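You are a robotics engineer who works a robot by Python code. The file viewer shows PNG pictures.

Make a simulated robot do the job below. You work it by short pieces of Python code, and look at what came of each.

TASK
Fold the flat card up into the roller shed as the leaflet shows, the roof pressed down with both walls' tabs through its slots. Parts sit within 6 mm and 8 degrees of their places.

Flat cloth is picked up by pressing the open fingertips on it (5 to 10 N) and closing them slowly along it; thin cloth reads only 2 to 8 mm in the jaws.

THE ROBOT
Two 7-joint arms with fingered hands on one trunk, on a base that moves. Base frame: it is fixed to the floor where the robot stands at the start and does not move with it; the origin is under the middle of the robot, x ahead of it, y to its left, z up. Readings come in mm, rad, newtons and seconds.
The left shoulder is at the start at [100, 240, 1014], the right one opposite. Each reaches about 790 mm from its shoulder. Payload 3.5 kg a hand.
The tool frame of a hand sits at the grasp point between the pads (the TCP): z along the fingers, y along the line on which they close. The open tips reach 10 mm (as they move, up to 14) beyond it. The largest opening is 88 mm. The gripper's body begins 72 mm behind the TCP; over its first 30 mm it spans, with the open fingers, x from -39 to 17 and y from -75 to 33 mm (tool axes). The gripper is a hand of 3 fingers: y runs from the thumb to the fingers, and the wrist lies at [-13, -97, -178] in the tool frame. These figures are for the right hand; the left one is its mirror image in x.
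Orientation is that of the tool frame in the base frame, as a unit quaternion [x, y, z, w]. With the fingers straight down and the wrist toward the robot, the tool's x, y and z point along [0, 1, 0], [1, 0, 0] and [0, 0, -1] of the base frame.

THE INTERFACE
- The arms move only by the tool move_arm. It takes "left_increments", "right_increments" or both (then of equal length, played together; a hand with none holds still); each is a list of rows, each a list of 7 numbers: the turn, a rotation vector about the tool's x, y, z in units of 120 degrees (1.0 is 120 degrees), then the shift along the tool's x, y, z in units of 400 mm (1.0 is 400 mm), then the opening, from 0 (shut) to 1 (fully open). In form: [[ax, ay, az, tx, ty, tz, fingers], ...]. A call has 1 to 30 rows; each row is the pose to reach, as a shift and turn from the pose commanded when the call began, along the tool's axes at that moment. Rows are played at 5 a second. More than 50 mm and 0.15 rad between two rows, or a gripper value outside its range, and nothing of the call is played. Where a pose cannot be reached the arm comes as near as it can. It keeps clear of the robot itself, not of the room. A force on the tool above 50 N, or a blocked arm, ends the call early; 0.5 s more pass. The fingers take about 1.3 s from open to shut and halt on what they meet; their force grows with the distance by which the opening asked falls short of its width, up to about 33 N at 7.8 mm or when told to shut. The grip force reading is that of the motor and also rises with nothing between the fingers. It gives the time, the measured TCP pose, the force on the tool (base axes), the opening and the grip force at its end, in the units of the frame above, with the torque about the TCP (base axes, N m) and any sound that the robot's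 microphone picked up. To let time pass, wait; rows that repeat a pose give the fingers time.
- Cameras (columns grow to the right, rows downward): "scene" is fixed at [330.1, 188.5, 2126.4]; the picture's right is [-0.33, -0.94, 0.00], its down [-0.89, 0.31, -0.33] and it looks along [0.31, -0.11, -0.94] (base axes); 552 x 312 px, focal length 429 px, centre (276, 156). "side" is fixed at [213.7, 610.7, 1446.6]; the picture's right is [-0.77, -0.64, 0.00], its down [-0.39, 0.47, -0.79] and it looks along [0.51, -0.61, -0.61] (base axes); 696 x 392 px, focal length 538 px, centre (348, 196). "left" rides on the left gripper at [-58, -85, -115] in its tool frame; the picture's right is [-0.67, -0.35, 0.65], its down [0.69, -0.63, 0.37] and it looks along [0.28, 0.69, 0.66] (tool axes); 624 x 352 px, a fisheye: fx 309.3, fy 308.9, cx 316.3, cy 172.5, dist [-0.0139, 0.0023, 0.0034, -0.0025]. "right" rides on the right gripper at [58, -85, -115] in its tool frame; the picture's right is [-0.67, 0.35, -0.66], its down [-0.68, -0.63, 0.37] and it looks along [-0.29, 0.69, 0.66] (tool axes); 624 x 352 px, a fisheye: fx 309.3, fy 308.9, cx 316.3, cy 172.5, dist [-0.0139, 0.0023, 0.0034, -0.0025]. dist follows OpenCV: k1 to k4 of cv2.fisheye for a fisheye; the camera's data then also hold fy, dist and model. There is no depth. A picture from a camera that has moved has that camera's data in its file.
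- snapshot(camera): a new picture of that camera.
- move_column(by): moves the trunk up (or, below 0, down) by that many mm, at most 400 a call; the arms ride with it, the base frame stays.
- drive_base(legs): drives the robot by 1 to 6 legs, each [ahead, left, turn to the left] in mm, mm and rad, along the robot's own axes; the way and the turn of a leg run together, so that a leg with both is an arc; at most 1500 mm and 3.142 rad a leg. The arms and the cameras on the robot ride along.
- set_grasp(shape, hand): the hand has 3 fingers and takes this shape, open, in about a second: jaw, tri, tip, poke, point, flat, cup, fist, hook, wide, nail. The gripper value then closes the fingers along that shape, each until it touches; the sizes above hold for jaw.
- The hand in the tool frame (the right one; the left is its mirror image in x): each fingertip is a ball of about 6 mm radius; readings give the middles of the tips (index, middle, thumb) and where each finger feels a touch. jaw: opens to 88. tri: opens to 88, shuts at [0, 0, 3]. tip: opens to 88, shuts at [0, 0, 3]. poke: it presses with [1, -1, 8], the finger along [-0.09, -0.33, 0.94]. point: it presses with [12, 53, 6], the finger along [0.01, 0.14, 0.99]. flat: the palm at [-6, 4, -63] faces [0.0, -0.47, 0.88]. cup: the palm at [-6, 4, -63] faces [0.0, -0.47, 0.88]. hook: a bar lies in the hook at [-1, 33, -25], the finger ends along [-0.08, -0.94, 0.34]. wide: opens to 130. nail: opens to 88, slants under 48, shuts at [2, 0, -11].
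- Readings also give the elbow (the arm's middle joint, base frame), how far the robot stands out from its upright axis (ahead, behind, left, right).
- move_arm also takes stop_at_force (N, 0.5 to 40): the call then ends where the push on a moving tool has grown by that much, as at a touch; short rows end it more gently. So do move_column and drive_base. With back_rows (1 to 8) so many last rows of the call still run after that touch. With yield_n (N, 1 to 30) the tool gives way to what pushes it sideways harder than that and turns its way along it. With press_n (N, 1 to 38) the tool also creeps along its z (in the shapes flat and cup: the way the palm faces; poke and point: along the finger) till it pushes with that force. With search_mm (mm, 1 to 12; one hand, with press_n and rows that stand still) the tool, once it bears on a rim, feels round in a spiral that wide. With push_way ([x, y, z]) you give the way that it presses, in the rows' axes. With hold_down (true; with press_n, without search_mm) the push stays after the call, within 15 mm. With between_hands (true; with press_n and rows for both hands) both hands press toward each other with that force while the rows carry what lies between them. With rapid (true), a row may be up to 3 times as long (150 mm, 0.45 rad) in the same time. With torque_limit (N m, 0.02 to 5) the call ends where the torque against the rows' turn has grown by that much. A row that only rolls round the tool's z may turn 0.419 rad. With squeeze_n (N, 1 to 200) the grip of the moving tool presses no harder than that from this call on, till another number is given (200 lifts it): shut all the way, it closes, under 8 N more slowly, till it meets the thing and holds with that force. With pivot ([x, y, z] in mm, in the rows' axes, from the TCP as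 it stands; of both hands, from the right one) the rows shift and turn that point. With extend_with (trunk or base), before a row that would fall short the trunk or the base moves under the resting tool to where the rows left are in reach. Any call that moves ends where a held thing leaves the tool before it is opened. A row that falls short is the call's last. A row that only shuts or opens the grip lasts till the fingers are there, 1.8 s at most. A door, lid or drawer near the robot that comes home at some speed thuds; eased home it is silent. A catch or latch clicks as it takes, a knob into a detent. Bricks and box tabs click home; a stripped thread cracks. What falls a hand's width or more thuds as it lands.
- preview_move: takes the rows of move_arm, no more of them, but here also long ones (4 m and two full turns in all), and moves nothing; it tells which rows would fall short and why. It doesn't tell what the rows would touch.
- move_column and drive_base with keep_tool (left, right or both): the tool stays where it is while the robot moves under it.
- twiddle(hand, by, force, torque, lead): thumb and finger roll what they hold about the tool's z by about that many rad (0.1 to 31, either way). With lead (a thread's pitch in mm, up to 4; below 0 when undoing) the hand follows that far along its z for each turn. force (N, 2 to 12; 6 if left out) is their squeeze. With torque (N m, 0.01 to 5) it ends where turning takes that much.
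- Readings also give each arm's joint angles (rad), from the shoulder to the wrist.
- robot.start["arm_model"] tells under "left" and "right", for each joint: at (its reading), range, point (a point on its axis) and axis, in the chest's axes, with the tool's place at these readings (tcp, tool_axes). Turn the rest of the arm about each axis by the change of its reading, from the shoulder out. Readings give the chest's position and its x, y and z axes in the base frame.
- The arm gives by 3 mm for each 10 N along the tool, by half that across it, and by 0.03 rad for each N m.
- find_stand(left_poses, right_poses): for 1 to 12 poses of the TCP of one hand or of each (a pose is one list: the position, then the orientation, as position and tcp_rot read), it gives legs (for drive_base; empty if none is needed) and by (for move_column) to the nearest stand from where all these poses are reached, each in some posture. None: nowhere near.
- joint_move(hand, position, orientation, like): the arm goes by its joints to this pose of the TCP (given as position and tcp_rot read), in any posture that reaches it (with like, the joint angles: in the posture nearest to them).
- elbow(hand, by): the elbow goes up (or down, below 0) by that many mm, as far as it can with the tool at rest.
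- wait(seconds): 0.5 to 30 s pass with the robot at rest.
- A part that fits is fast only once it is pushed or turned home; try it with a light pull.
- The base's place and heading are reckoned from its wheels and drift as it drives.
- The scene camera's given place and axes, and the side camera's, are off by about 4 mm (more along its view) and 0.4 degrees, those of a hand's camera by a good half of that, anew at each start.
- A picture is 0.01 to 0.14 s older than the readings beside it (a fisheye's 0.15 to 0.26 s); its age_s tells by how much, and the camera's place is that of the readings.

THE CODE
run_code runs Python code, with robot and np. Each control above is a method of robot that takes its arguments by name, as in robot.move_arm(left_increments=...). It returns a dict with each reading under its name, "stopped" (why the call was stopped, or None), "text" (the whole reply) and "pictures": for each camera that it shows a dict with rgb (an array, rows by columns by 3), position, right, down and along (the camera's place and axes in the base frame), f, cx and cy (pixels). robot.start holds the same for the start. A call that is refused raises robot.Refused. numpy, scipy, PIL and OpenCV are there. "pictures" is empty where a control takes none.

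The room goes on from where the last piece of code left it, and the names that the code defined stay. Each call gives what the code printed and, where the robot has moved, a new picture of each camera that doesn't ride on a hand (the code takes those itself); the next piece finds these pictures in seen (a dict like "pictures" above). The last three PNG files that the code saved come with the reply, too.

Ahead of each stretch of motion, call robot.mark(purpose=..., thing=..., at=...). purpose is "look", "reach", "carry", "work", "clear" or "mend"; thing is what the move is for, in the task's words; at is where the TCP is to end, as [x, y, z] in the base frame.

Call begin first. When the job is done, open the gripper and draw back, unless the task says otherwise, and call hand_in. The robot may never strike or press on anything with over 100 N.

Request:
begin()

```text
The code runs in /workdir/runs/start0.
t: 0.0
left_position: [413.6, 348.6, 1031.7]
left_tcp_rot: [0.707, 0.707, 0.0, 0.0]
left_wrist_force: [-0.3, 0.2, 0.0]
left_wrist_torque: [0.02, 0.01, 0.0]
left_grip_width: 87.7
left_grip_force: 0.2
left_shape: jaw
left_fingertips: [[-5.1, 48.4, 1.7], [8.9, 50.9, 3.0], [0.5, -50.0, 1.3]]
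left_joint angles: [0.073, 1.7, 0.955, 2.213, 2.29, -1.934, 1.386]
left_elbow: [139.1, 535.8, 1068.0]
right_position: [403.0, -39.1, 1083.3]
right_tcp_rot: [0.707, 0.707, -0.001, -0.001]
right_wrist_force: [0.3, 0.0, 0.0]
right_wrist_torque: [-0.01, 0.0, -0.04]
right_grip_width: 87.4
right_grip_force: 0.0
right_shape: jaw
right_fingertips: [[5.2, 48.7, 1.6], [-9.4, 50.0, 3.3], [-0.3, -50.1, 1.1]]
right_joint angles: [2.52, 1.021, -1.255, 2.136, -2.084, 2.044, -2.145]
right_elbow: [319.9, -341.0, 1237.4]
trunk travel left (down, up): [-114.0, 341.0]
robot x, y, heading: [3.9, 0.9, -0.001]
stands out: [479.0, 239.0, 604.0, 398.0]
chest position: [64.2, 1.2, 1024.0]
chest axes: [[0.9528, -0.0003, -0.3037], [0.0, 1.0, -0.0012], [0.3037, 0.0011, 0.9528]]
at 0 s; pictures: scene, side
```

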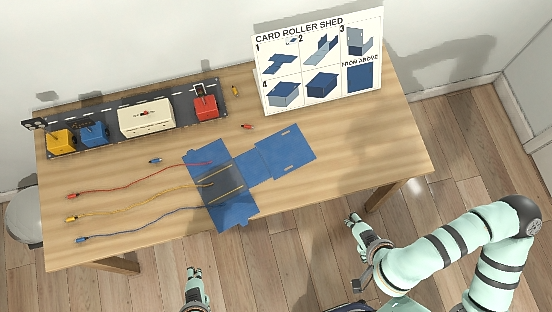

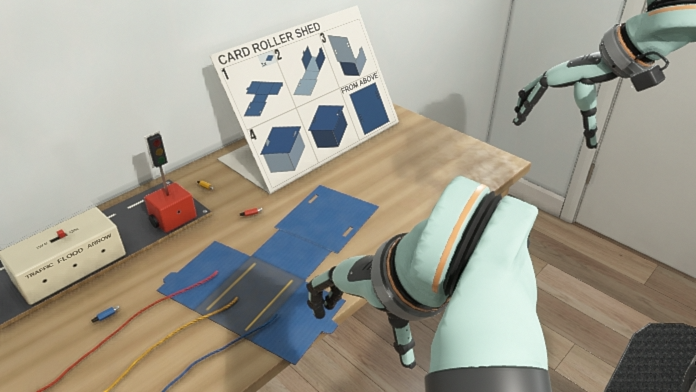

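```python
from PIL import Image
import cv2, os
print(robot.start.keys())
P=robot.start['pictures']
for k,v in P.items():
    print(k,{a:b for a,b in v.items() if a!='rgb'})
def save(img,name,box=None,s=4):
    im=Image.fromarray(img)
    if box: im=im.crop(box)
    im=im.resize((int(im.width*s),int(im.height*s)),Image.LANCZOS)
    im.save(name)
save(P['side']['rgb'],'a.png',(200,0,420,200),6)
save(P['side']['rgb'],'b.png',(130,170,410,392),5)
save(P['scene']['rgb'],'c.png',(140,0,400,250),5)
print(robot.start['arm_model'])
```

```text
dict_keys(['stopped', 'text', 't', 'left_position', 'left_tcp_rot', 'left_wrist_force', 'left_wrist_torque', 'left_grip_width', 'left_grip_force', 'left_shape', 'left_fingertips', 'left_joint angles', 'left_elbow', 'right_position', 'right_tcp_rot', 'right_wrist_force', 'right_wrist_torque', 'right_grip_width', 'right_grip_force', 'right_shape', 'right_fingertips', 'right_joint angles', 'right_elbow', 'trunk travel left (down, up)', 'robot x, y, heading', 'stands out', 'chest position', 'chest axes', 'pictures', 'arm_model'])
scene {'position': array([ 330.1,  188.5, 2126.4]), 'right': array([-0.3286, -0.9445,  0.    ]), 'down': array([-0.8925,  0.3105, -0.3271]), 'along': array([ 0.309 , -0.1075, -0.945 ]), 'f': 428.6, 'cx': 276.0, 'cy': 156.0, 'age_s': 0.116}
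right {'position': array([ 317.7,   18.6, 1197.5]), 'right': array([ 0.3509, -0.6681,  0.656 ]), 'down': array([-0.6286, -0.6875, -0.3639]), 'along': array([ 0.6941, -0.2847, -0.6613]), 'f': 309.3, 'cx': 316.3, 'cy': 172.5, 'fy': 308.9, 'dist': array([-0.0139,  0.0023,  0.0034, -0.0025]), 'model': 'fisheye', 'age_s': 0.185}
left {'position': array([ 328.5,  290.5, 1146.9]), 'right': array([-0.3496, -0.6713, -0.6537]), 'down': array([-0.6301,  0.6848, -0.3662]), 'along': array([ 0.6933,  0.2838, -0.6624]), 'f': 309.3, 'cx': 316.3, 'cy': 172.5, 'fy': 308.9, 'dist': array([-0.0139,  0.0023,  0.0034, -0.0025]), 'model': 'fisheye', 'age_s': 0.193}
side {'position': array([ 213.7,  610.7, 1446.6]), 'right': array([-0.7673, -0.6413,  0.    ]), 'down': array([-0.3898,  0.4664, -0.7941]), 'along': array([ 0.5092, -0.6093, -0.6078]), 'f': 538.5, 'cx': 348.0, 'cy': 196.0, 'age_s': 0.114}
{'left': {'at': [0.07295, 1.69908, 0.95435, 2.21395, 2.29005, -1.93365, 1.38544], 'range': [[-1.15192, 2.96706], [-0.40143, 2.56563], [-2.56563, 2.56563], [0.03491, 2.51327], [-2.86234, 2.86234], [-2.86234, 2.86234], [-3.00197, 3.00197]], 'point': [[36.2, 171.8, 0.6], [37.6, 239.2, 0.7], [38.7, 328.8, 12.4], [56.0, 534.4, 64.3], [102.3, 492.3, 137.0], [181.0, 358.6, 254.0], [226.0, 358.6, 222.3]], 'axis': [[0.0013, -0.955, -0.2966], [0.9971, -0.0213, 0.0731], [-0.0117, -0.9915, -0.1296], [0.857, 0.0568, -0.5121], [-0.4052, 0.6882, -0.6018], [-0.8989, -0.1594, -0.4081], [-0.8176, -0.0011, 0.5758]], 'slides': [False, False, False, False, False, False, False], 'tcp': [327.8, 346.1, 114.4], 'tool_axes': [[-0.0003, 1.0, 0.0015], [0.9519, -0.0001, 0.3065], [0.3065, 0.0015, -0.9519]]}, 'right': {'at': [2.5206, 1.02137, -1.25454, 2.13558, -2.0841, 2.04343, -2.14571], 'range': [[-1.15192, 2.96706], [-0.40143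, 2.56563], [-2.56563, 2.56563], [0.03491, 2.51327], [-2.86234, 2.86234], [-2.86234, 2.86234], [-3.00197, 3.00197]], 'point': [[36.3, -174.2, 0.2], [47.8, -230.9, 34.7], [87.0, -271.7, 105.1], [181.8, -341.2, 282.5], [181.4, -248.0, 305.1], [154.3, -55.6, 298.1], [199.3, -55.5, 266.4]], 'axis': [[-0.0007, -0.9557, 0.2945], [0.8152, -0.1711, -0.5533], [0.4345, -0.4511, 0.7796], [-0.8939, -0.1098, 0.4347], [-0.1392, 0.9896, -0.0364], [-0.011, 0.4715, -0.8818], [0.8171, 0.0016, -0.5765]], 'slides': [False, False, False, False, False, False, False], 'tcp': [300.9, -42.6, 158.4], 'tool_axes': [[-0.0015, 1.0, 0.0008], [0.9522, 0.0011, 0.3056], [0.3056, 0.0012, -0.9522]]}}
at 0 s; pictures: a.png, b.png, c.png
```

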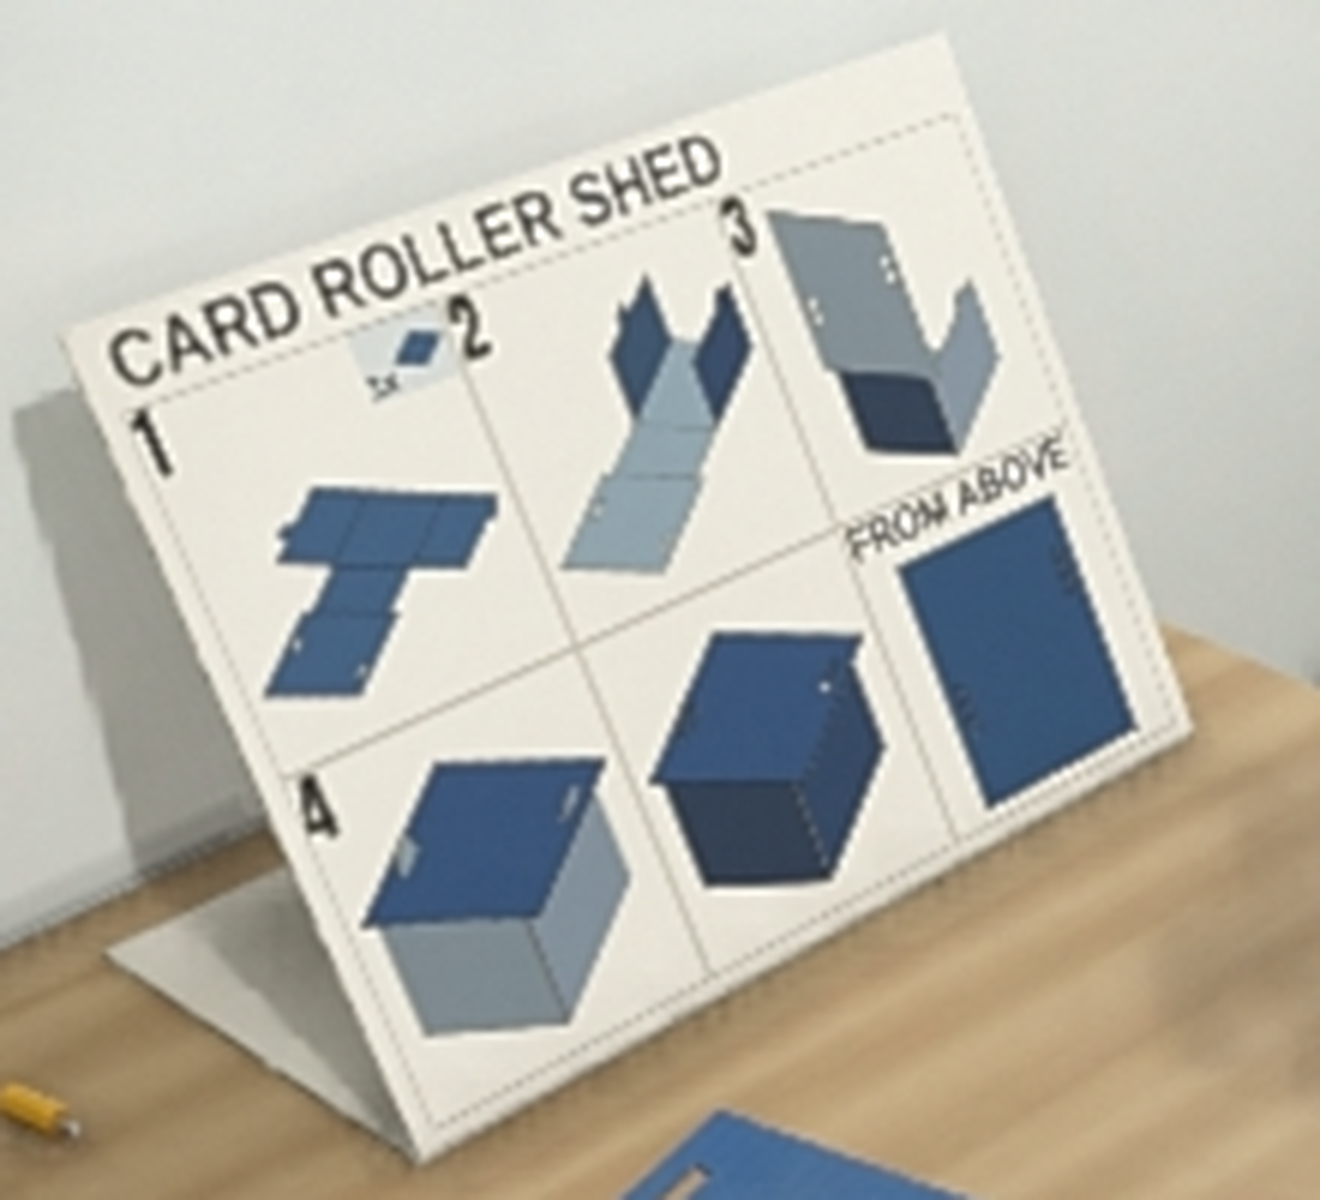

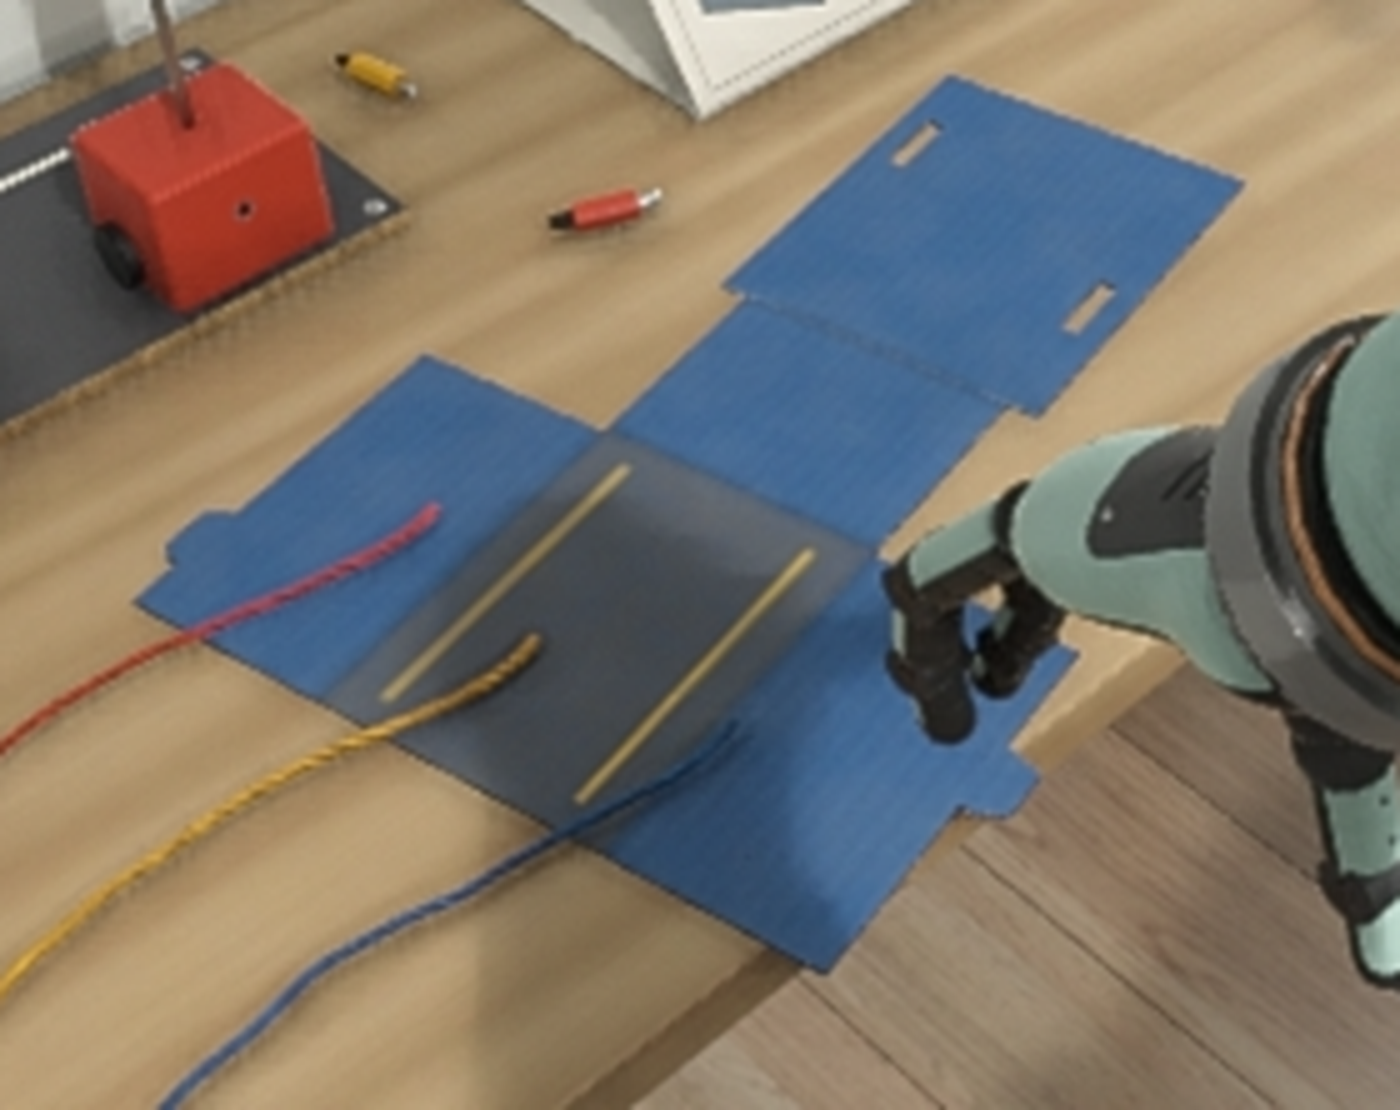

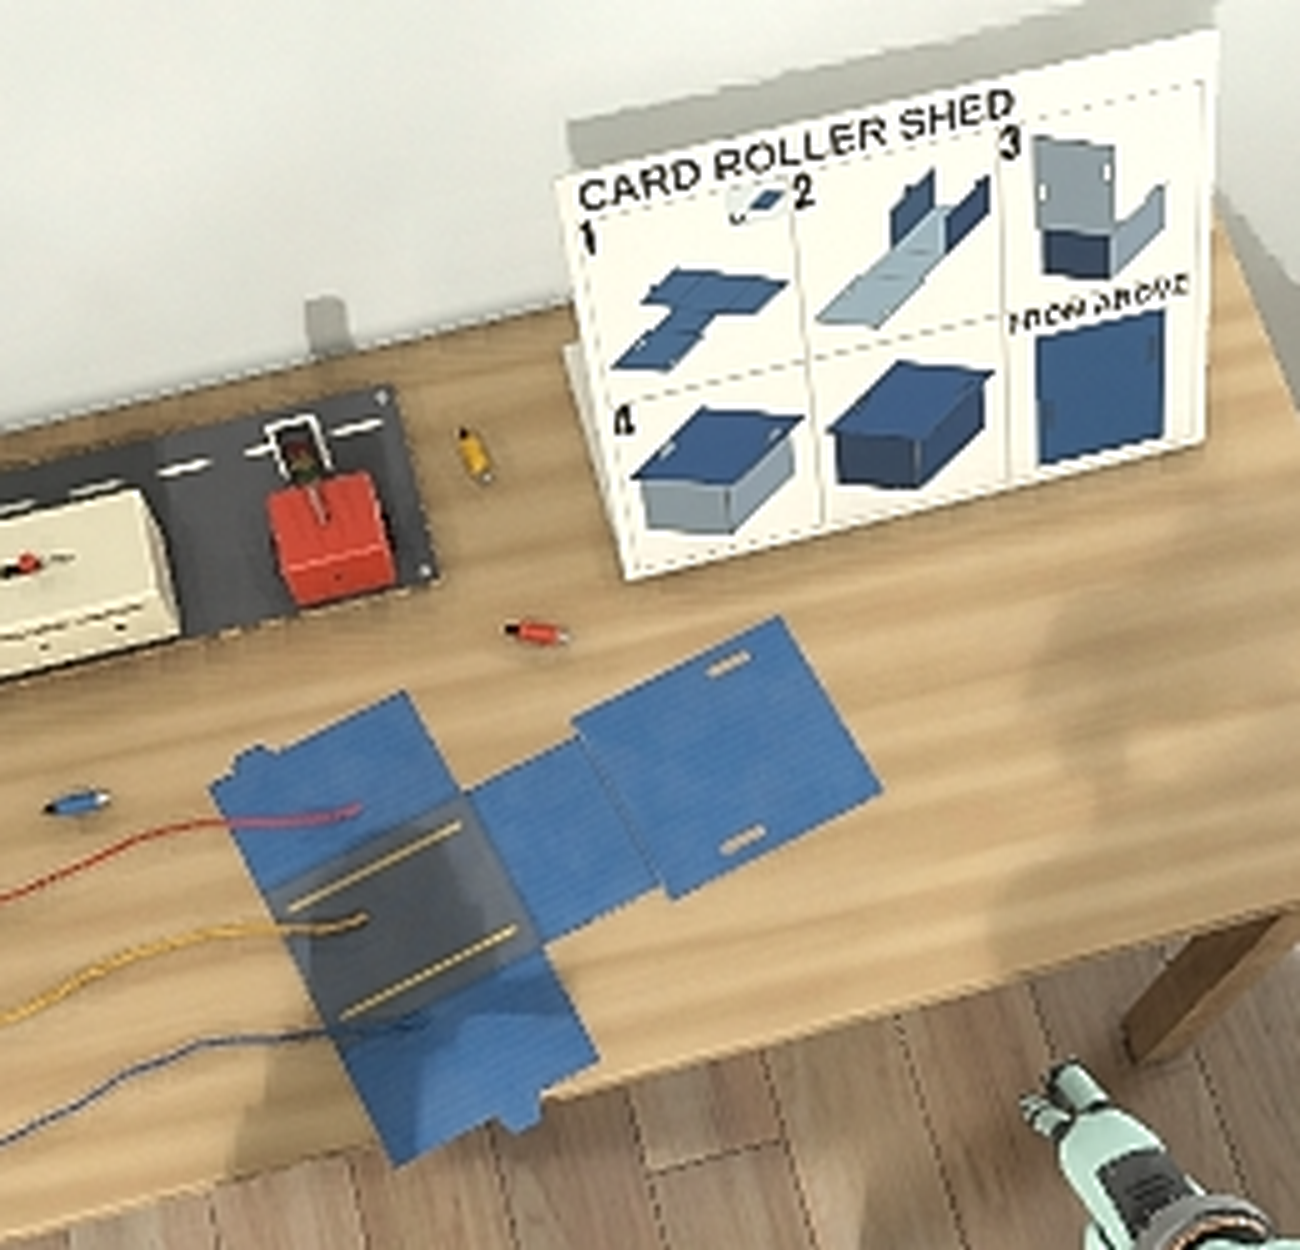

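```python
save(P['left']['rgb'],'a.png',None,2.4)
save(P['right']['rgb'],'b.png',None,2.4)
save(P['scene']['rgb'],'c.png',(0,60,300,290),5)
```

```text
at 0 s; pictures: a.png, b.png, c.png
```

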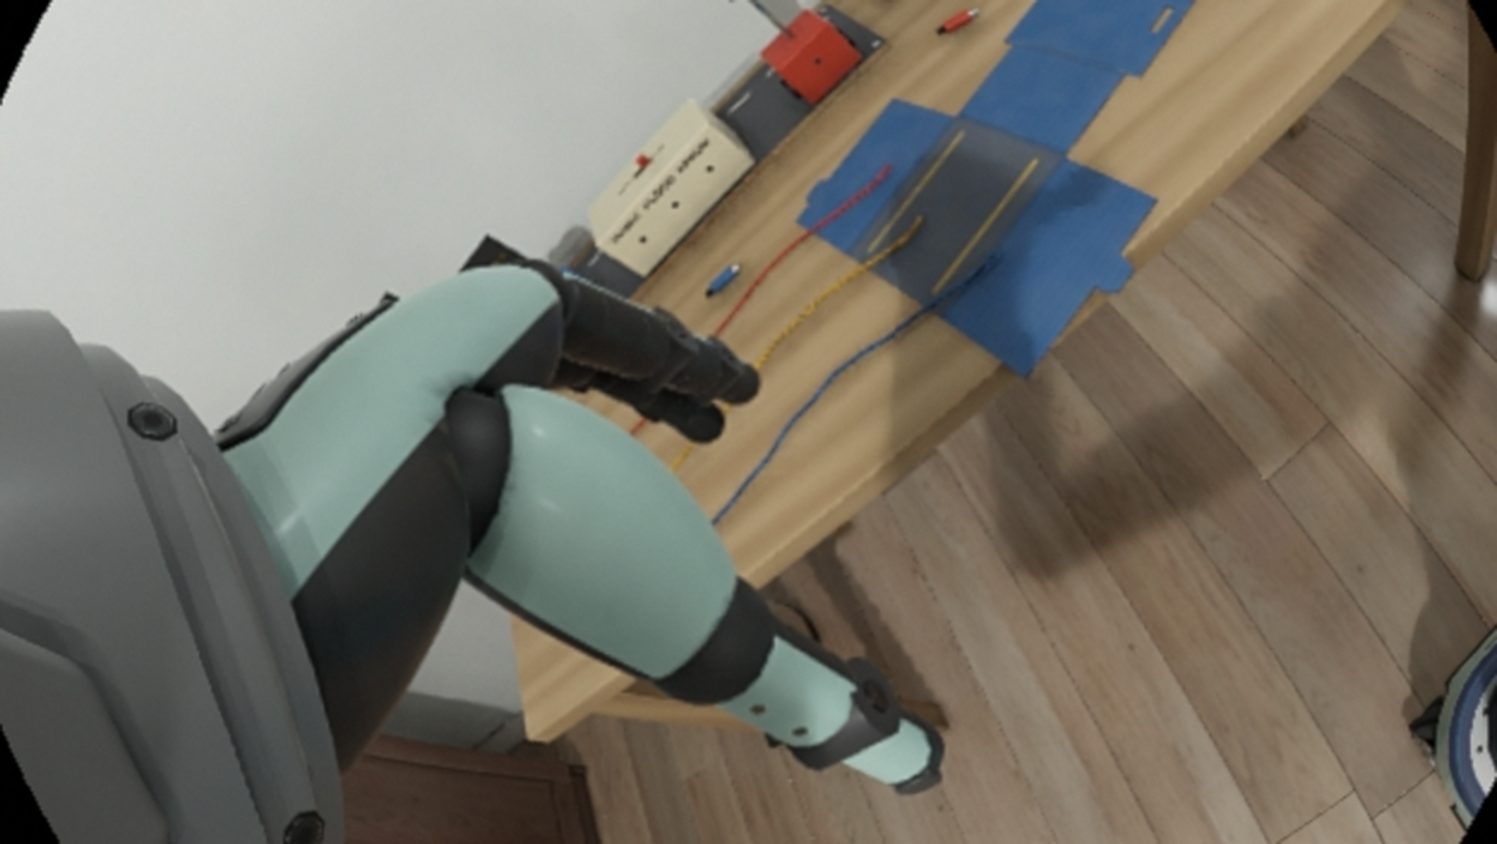

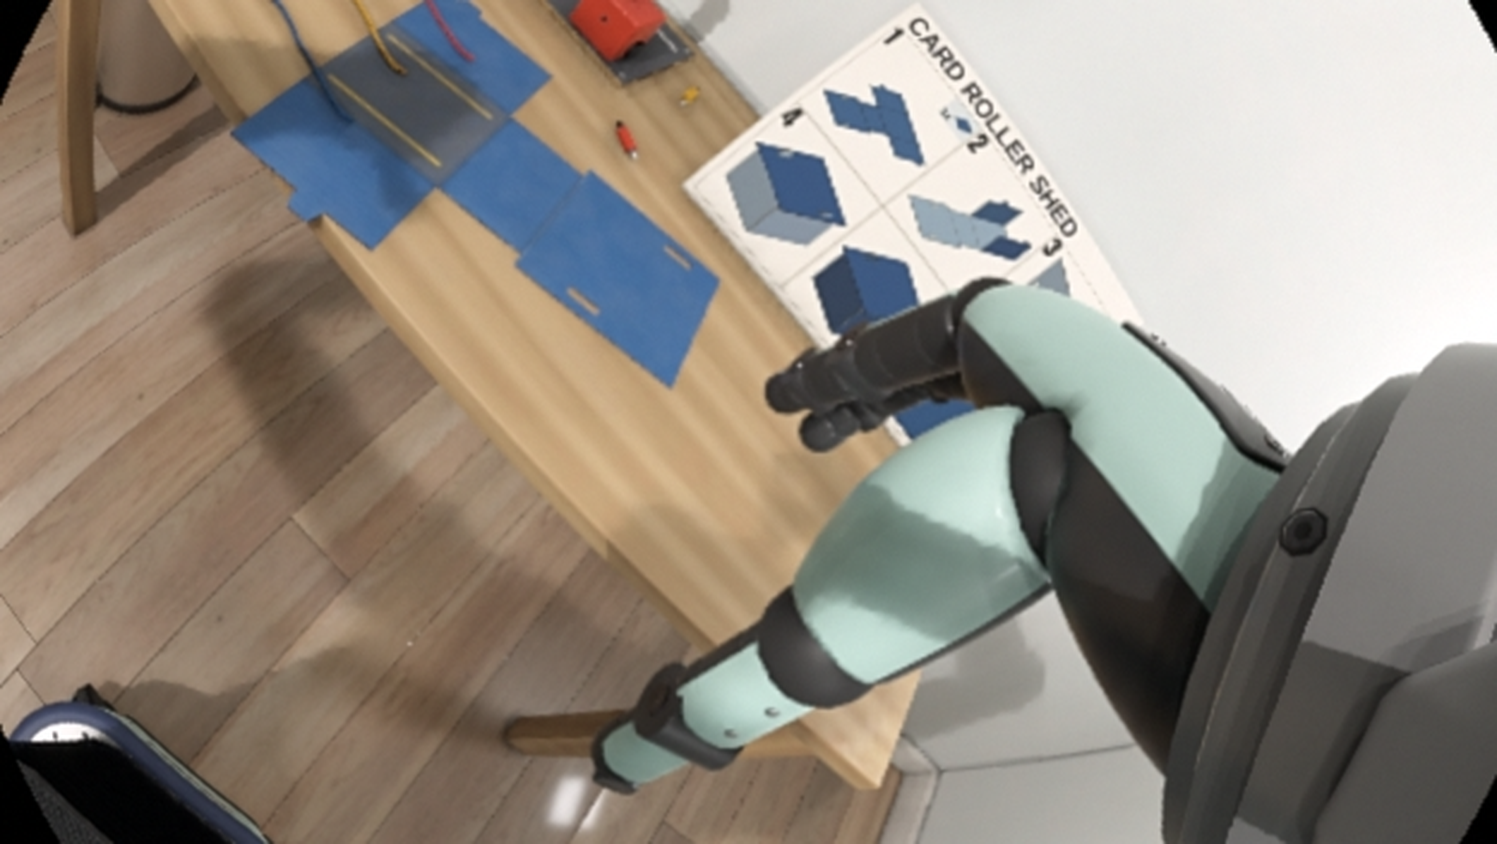

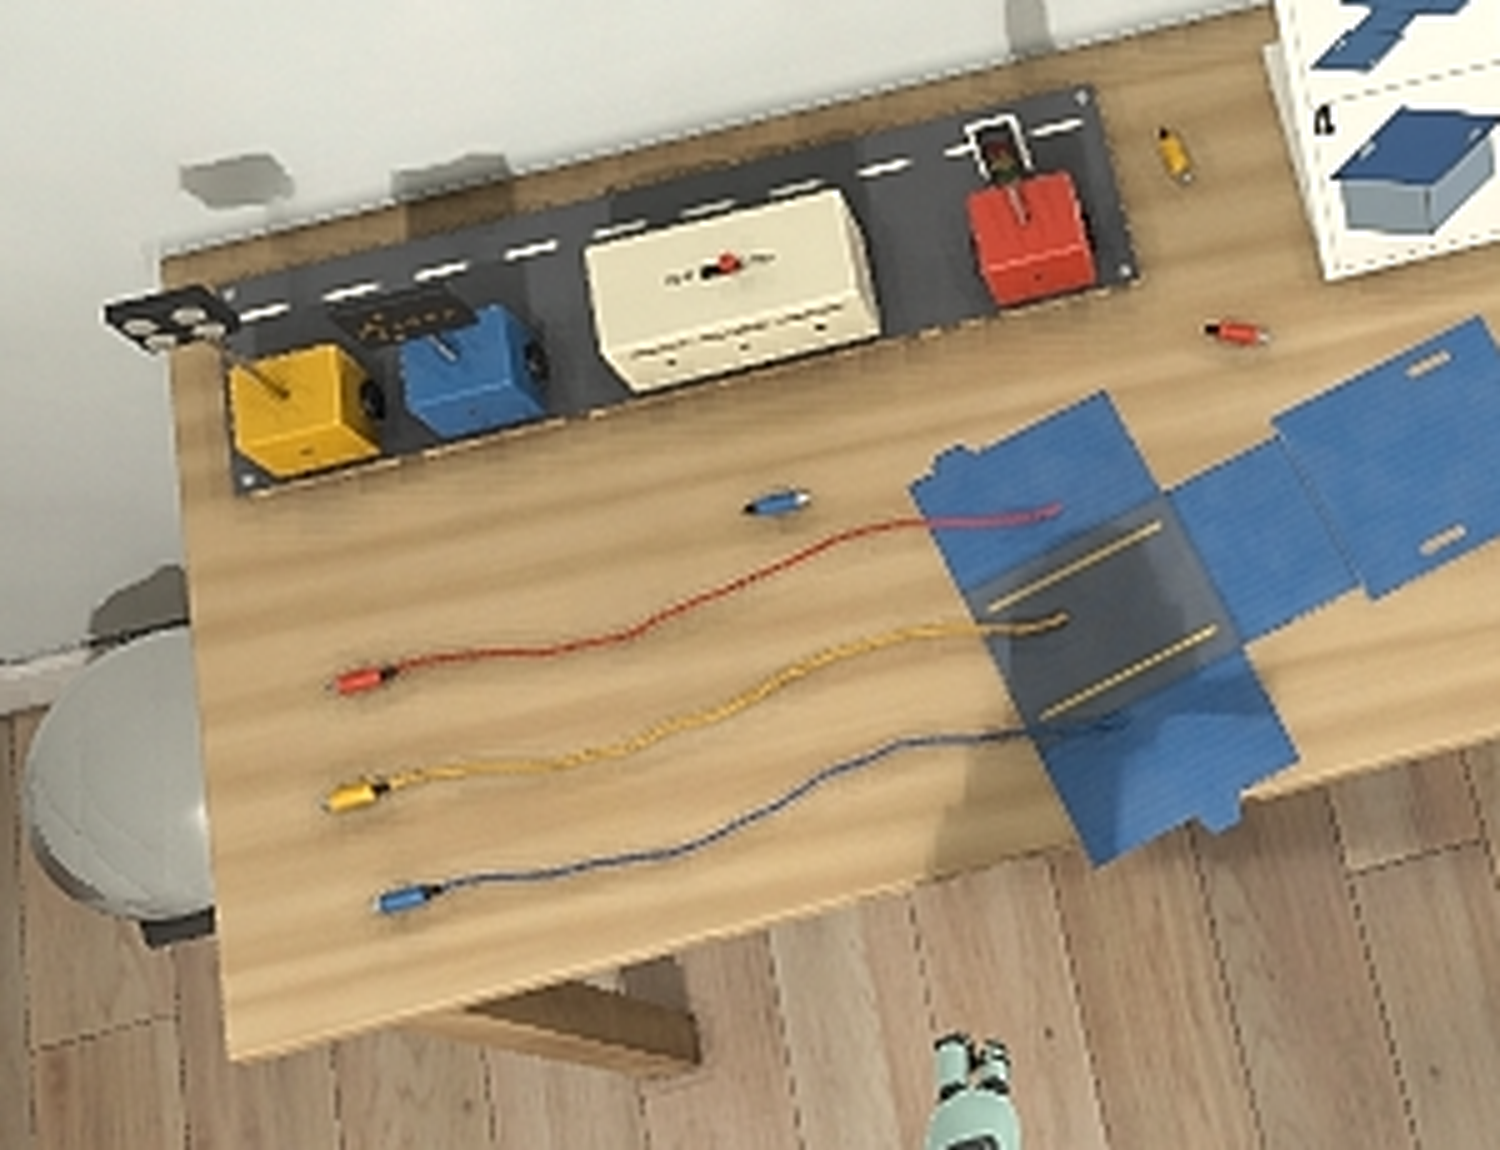

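```python
from scipy.spatial.transform import Rotation as R
np.set_printoptions(precision=2,suppress=True,linewidth=160)
def ray(c,u,v):
    if c.get('model')=='fisheye':
        K=np.array([[c['f'],0,c['cx']],[0,c['fy'],c['cy']],[0,0,1.]])
        p=cv2.fisheye.undistortPoints(np.array([[[u,v]]],float),K,np.array(c['dist'],float))[0,0]
    else: p=((u-c['cx'])/c['f'],(v-c['cy'])/c['f'])
    d=c['along']+p[0]*c['right']+p[1]*c['down']
    return np.array(c['position'],float),d/np.linalg.norm(d)
def proj(c,X):
    X=np.atleast_2d(np.array(X,float))-c['position']
    q=np.stack([X@c['right'],X@c['down'],X@c['along']],1)
    if c.get('model')=='fisheye':
        r=np.hypot(q[:,0],q[:,1]);th=np.arctan2(r,q[:,2]);k=c['dist']
        td=th*(1+k[0]*th**2+k[1]*th**4+k[2]*th**6+k[3]*th**8)
        return np.stack([c['cx']+c['f']*td*q[:,0]/r,c['cy']+c['fy']*td*q[:,1]/r],1)
    return np.stack([c['cx']+c['f']*q[:,0]/q[:,2],c['cy']+c['f']*q[:,1]/q[:,2]],1)
def tri(rs):
    A=np.zeros((3,3));b=np.zeros(3)
    for o,d in rs:
        M=np.eye(3)-np.outer(d,d);A+=M;b+=M@o
    X=np.linalg.solve(A,b)
    return X,[round(float(np.linalg.norm(np.cross(X-o,d))),1) for o,d in rs]
def onz(c,u,v,z):
    o,d=ray(c,u,v);return o+d*(z-o[2])/d[2]
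# pixel coordinates (edge convention: pixel i spans i..i+1)
sd=lambda x,y:(130+x/5,170+y/5)
sc=lambda x,y:(140+x/5,y/5)
hc=lambda x,y:(x/2.4,y/2.4)
pts={
'farwall_L':dict(side=sd(135,601),scene=sc(208,790),left=hc(797,219)),
'farwall_R':dict(side=sd(424,354),scene=sc(404,689),left=hc(893,98),right=hc(552,77)),
'base_farR':dict(side=sd(606,431),scene=sc(467,793),left=hc(957,118),right=hc(510,117)),
'base_nearR':dict(side=sd(880,553),scene=sc(544,946),left=hc(1067,157),right=hc(438,187)),
'nearwall_R':dict(side=sd(1078,655),scene=sc(601,1059),left=hc(1158,201),right=hc(373,250)),
'nearwall_L':dict(side=sd(826,975),scene=sc(396,1168),left=hc(1029,377),right=hc(231,133)),
'roof_farL':dict(side=sd(723,288),scene=sc(572,720),left=hc(1007,42),right=hc(591,170)),
'roof_farR':dict(side=sd(950,74),scene=sc(780,615),right=hc(720,282)),
'roof_nearR':dict(side=sd(1246,182),scene=sc(884,790),right=hc(672,388)),
'roof_nearL':dict(side=sd(1038,417),scene=sc(673,901),left=hc(1141,77),right=hc(516,264)),
'red_end':dict(side=sd(437,512),scene=sc(358,809),left=hc(890,169),right=hc(472,58)),
'yel_end':dict(side=sd(538,638),scene=sc(367,917),left=hc(920,219),right=hc(405,72)),
'blue_end':dict(side=sd(738,725),scene=sc(425,1022),left=hc(995,260),right=hc(350,120)),
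}
for k,v in pts.items():
    X,e=tri([ray(P[c],*uv) for c,uv in v.items()]);print(k,X,e)
```

```text
farwall_L [873.79 333.72 759.23] [2.6, 2.3, 2.4]
farwall_R [898.23 190.15 759.57] [3.6, 3.0, 1.3, 2.1]
base_farR [813.01 173.82 759.24] [2.8, 3.3, 0.1, 2.8]
base_nearR [693.78 154.93 760.65] [3.8, 3.2, 1.9, 2.5]
nearwall_R [611.3  144.45 758.73] [3.3, 2.6, 1.8, 2.8]
nearwall_L [587.86 288.79 758.93] [3.0, 2.2, 2.3, 2.7]
roof_farL [839.49  88.94 759.09] [3.7, 2.7, 2.4, 3.4]
roof_farR [866.49 -71.14 758.07] [3.3, 2.8, 2.6]
roof_nearR [722.75 -93.04 759.44] [4.1, 2.7, 2.8]
roof_nearL [695.89  66.35 760.58] [3.5, 2.5, 2.0, 3.1]
red_end [823.94 244.16 764.72] [3.7, 2.7, 1.3, 2.5]
yel_end [750.31 260.22 766.29] [3.3, 2.2, 0.5, 1.6]
blue_end [671.53 244.59 765.02] [2.7, 1.6, 3.2, 2.6]
at 0 s; pictures: none, as the robot has not moved
```

```python
from scipy.optimize import least_squares
cams=['scene','side','left','right']
def adj(c,p):
    c=dict(c);Rm=R.from_rotvec(p[3:6]).as_matrix()
    c['position']=np.array(c['position'])+p[:3]
    for k in('right','down','along'):c[k]=Rm@np.array(c[k])
    return c
names=list(pts)
X0=np.array([tri([ray(P[c],*uv) for c,uv in pts[k].items()])[0] for k in names])
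def res(x):
    r=[];C={c:adj(P[c],x[6*i:6*i+6]) for i,c in enumerate(cams)};d=x[24:26];X=x[26:].reshape(-1,3)
    for j,k in enumerate(names):
        for c,uv in pts[k].items():
            w=0.5 if 'end' not in k else 1.5
            r+=list((proj(C[c],X[j])[0]+d-uv)/w)
    for i,c in enumerate(cams):
        s=1 if i<2 else .6
        r+=list(x[6*i:6*i+3]/(3*s))+list(x[6*i+3:6*i+6]/(0.005*s))
    r+=list(d/0.3)
    return np.array(r)
s=least_squares(res,np.r_[np.zeros(26),X0.ravel()],x_scale='jac')
print(s.cost,s.x[:24].reshape(4,6)*[1,1,1,57,57,57],s.x[24:26])
for k,X in zip(names,s.x[26:].reshape(-1,3)):print(k,X)
corr={c:s.x[6*i:6*i+6] for i,c in enumerate(cams)}
C0={c:adj(P[c],corr[c]) for c in cams}
def top(c,z,x0=560,x1=940,y0=-130,y1=400,s=2.5,grid=True):
    xs=np.arange(x1,x0,-1/s);ys=np.arange(y1,y0,-1/s)
    Xg,Yg=np.meshgrid(xs,ys,indexing='ij')
    uv=proj(c,np.stack([Xg.ravel(),Yg.ravel(),np.full(Xg.size,z)],1)).reshape(*Xg.shape,2).astype(np.float32)-0.5
    im=cv2.remap(c['rgb'],uv[...,0],uv[...,1],cv2.INTER_CUBIC)
    if grid:
        for x in range(int(np.ceil(x0/50))*50,int(x1),50):
            r=int((x1-x)*s);cv2.line(im,(0,r),(12,r),(255,255,255));cv2.putText(im,str(x),(14,r+4),0,.45,(255,255,255))
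        for y in range(int(np.ceil(y0/50))*50,int(y1),50):
            r=int((y1-y)*s);cv2.line(im,(r,0),(r,12),(255,255,255));cv2.putText(im,str(y),(r-12,26),0,.45,(255,255,255))
    return im
for n,c in zip('abc',['side','left','right']):Image.fromarray(top(C0[c],759.5)).save(n+'.png')
```

```text
13.050883141988013 [[-0.02  0.04 -0.81  0.04  0.05  0.02]
 [ 1.14 -0.18  0.42  0.   -0.12  0.1 ]
 [ 1.65  1.05  0.    0.05  0.03  0.08]
 [-2.06 -1.    0.14 -0.08 -0.01 -0.02]] [ 0.01 -0.08]
farwall_L [872.72 335.24 761.82]
farwall_R [898.6  191.1  759.52]
base_farR [813.69 175.05 759.04]
base_nearR [694.33 155.45 760.13]
nearwall_R [612.08 145.05 757.94]
nearwall_L [588.38 289.34 758.38]
roof_farL [840.68  89.68 758.29]
roof_farR [866.91 -70.96 758.08]
roof_nearR [723.06 -92.94 759.38]
roof_nearL [697.13  66.9  759.6 ]
red_end [824.02 245.05 764.87]
yel_end [750.76 261.28 766.25]
blue_end [672.14 245.58 764.84]
at 0 s; pictures: a.png, b.png, c.png
```

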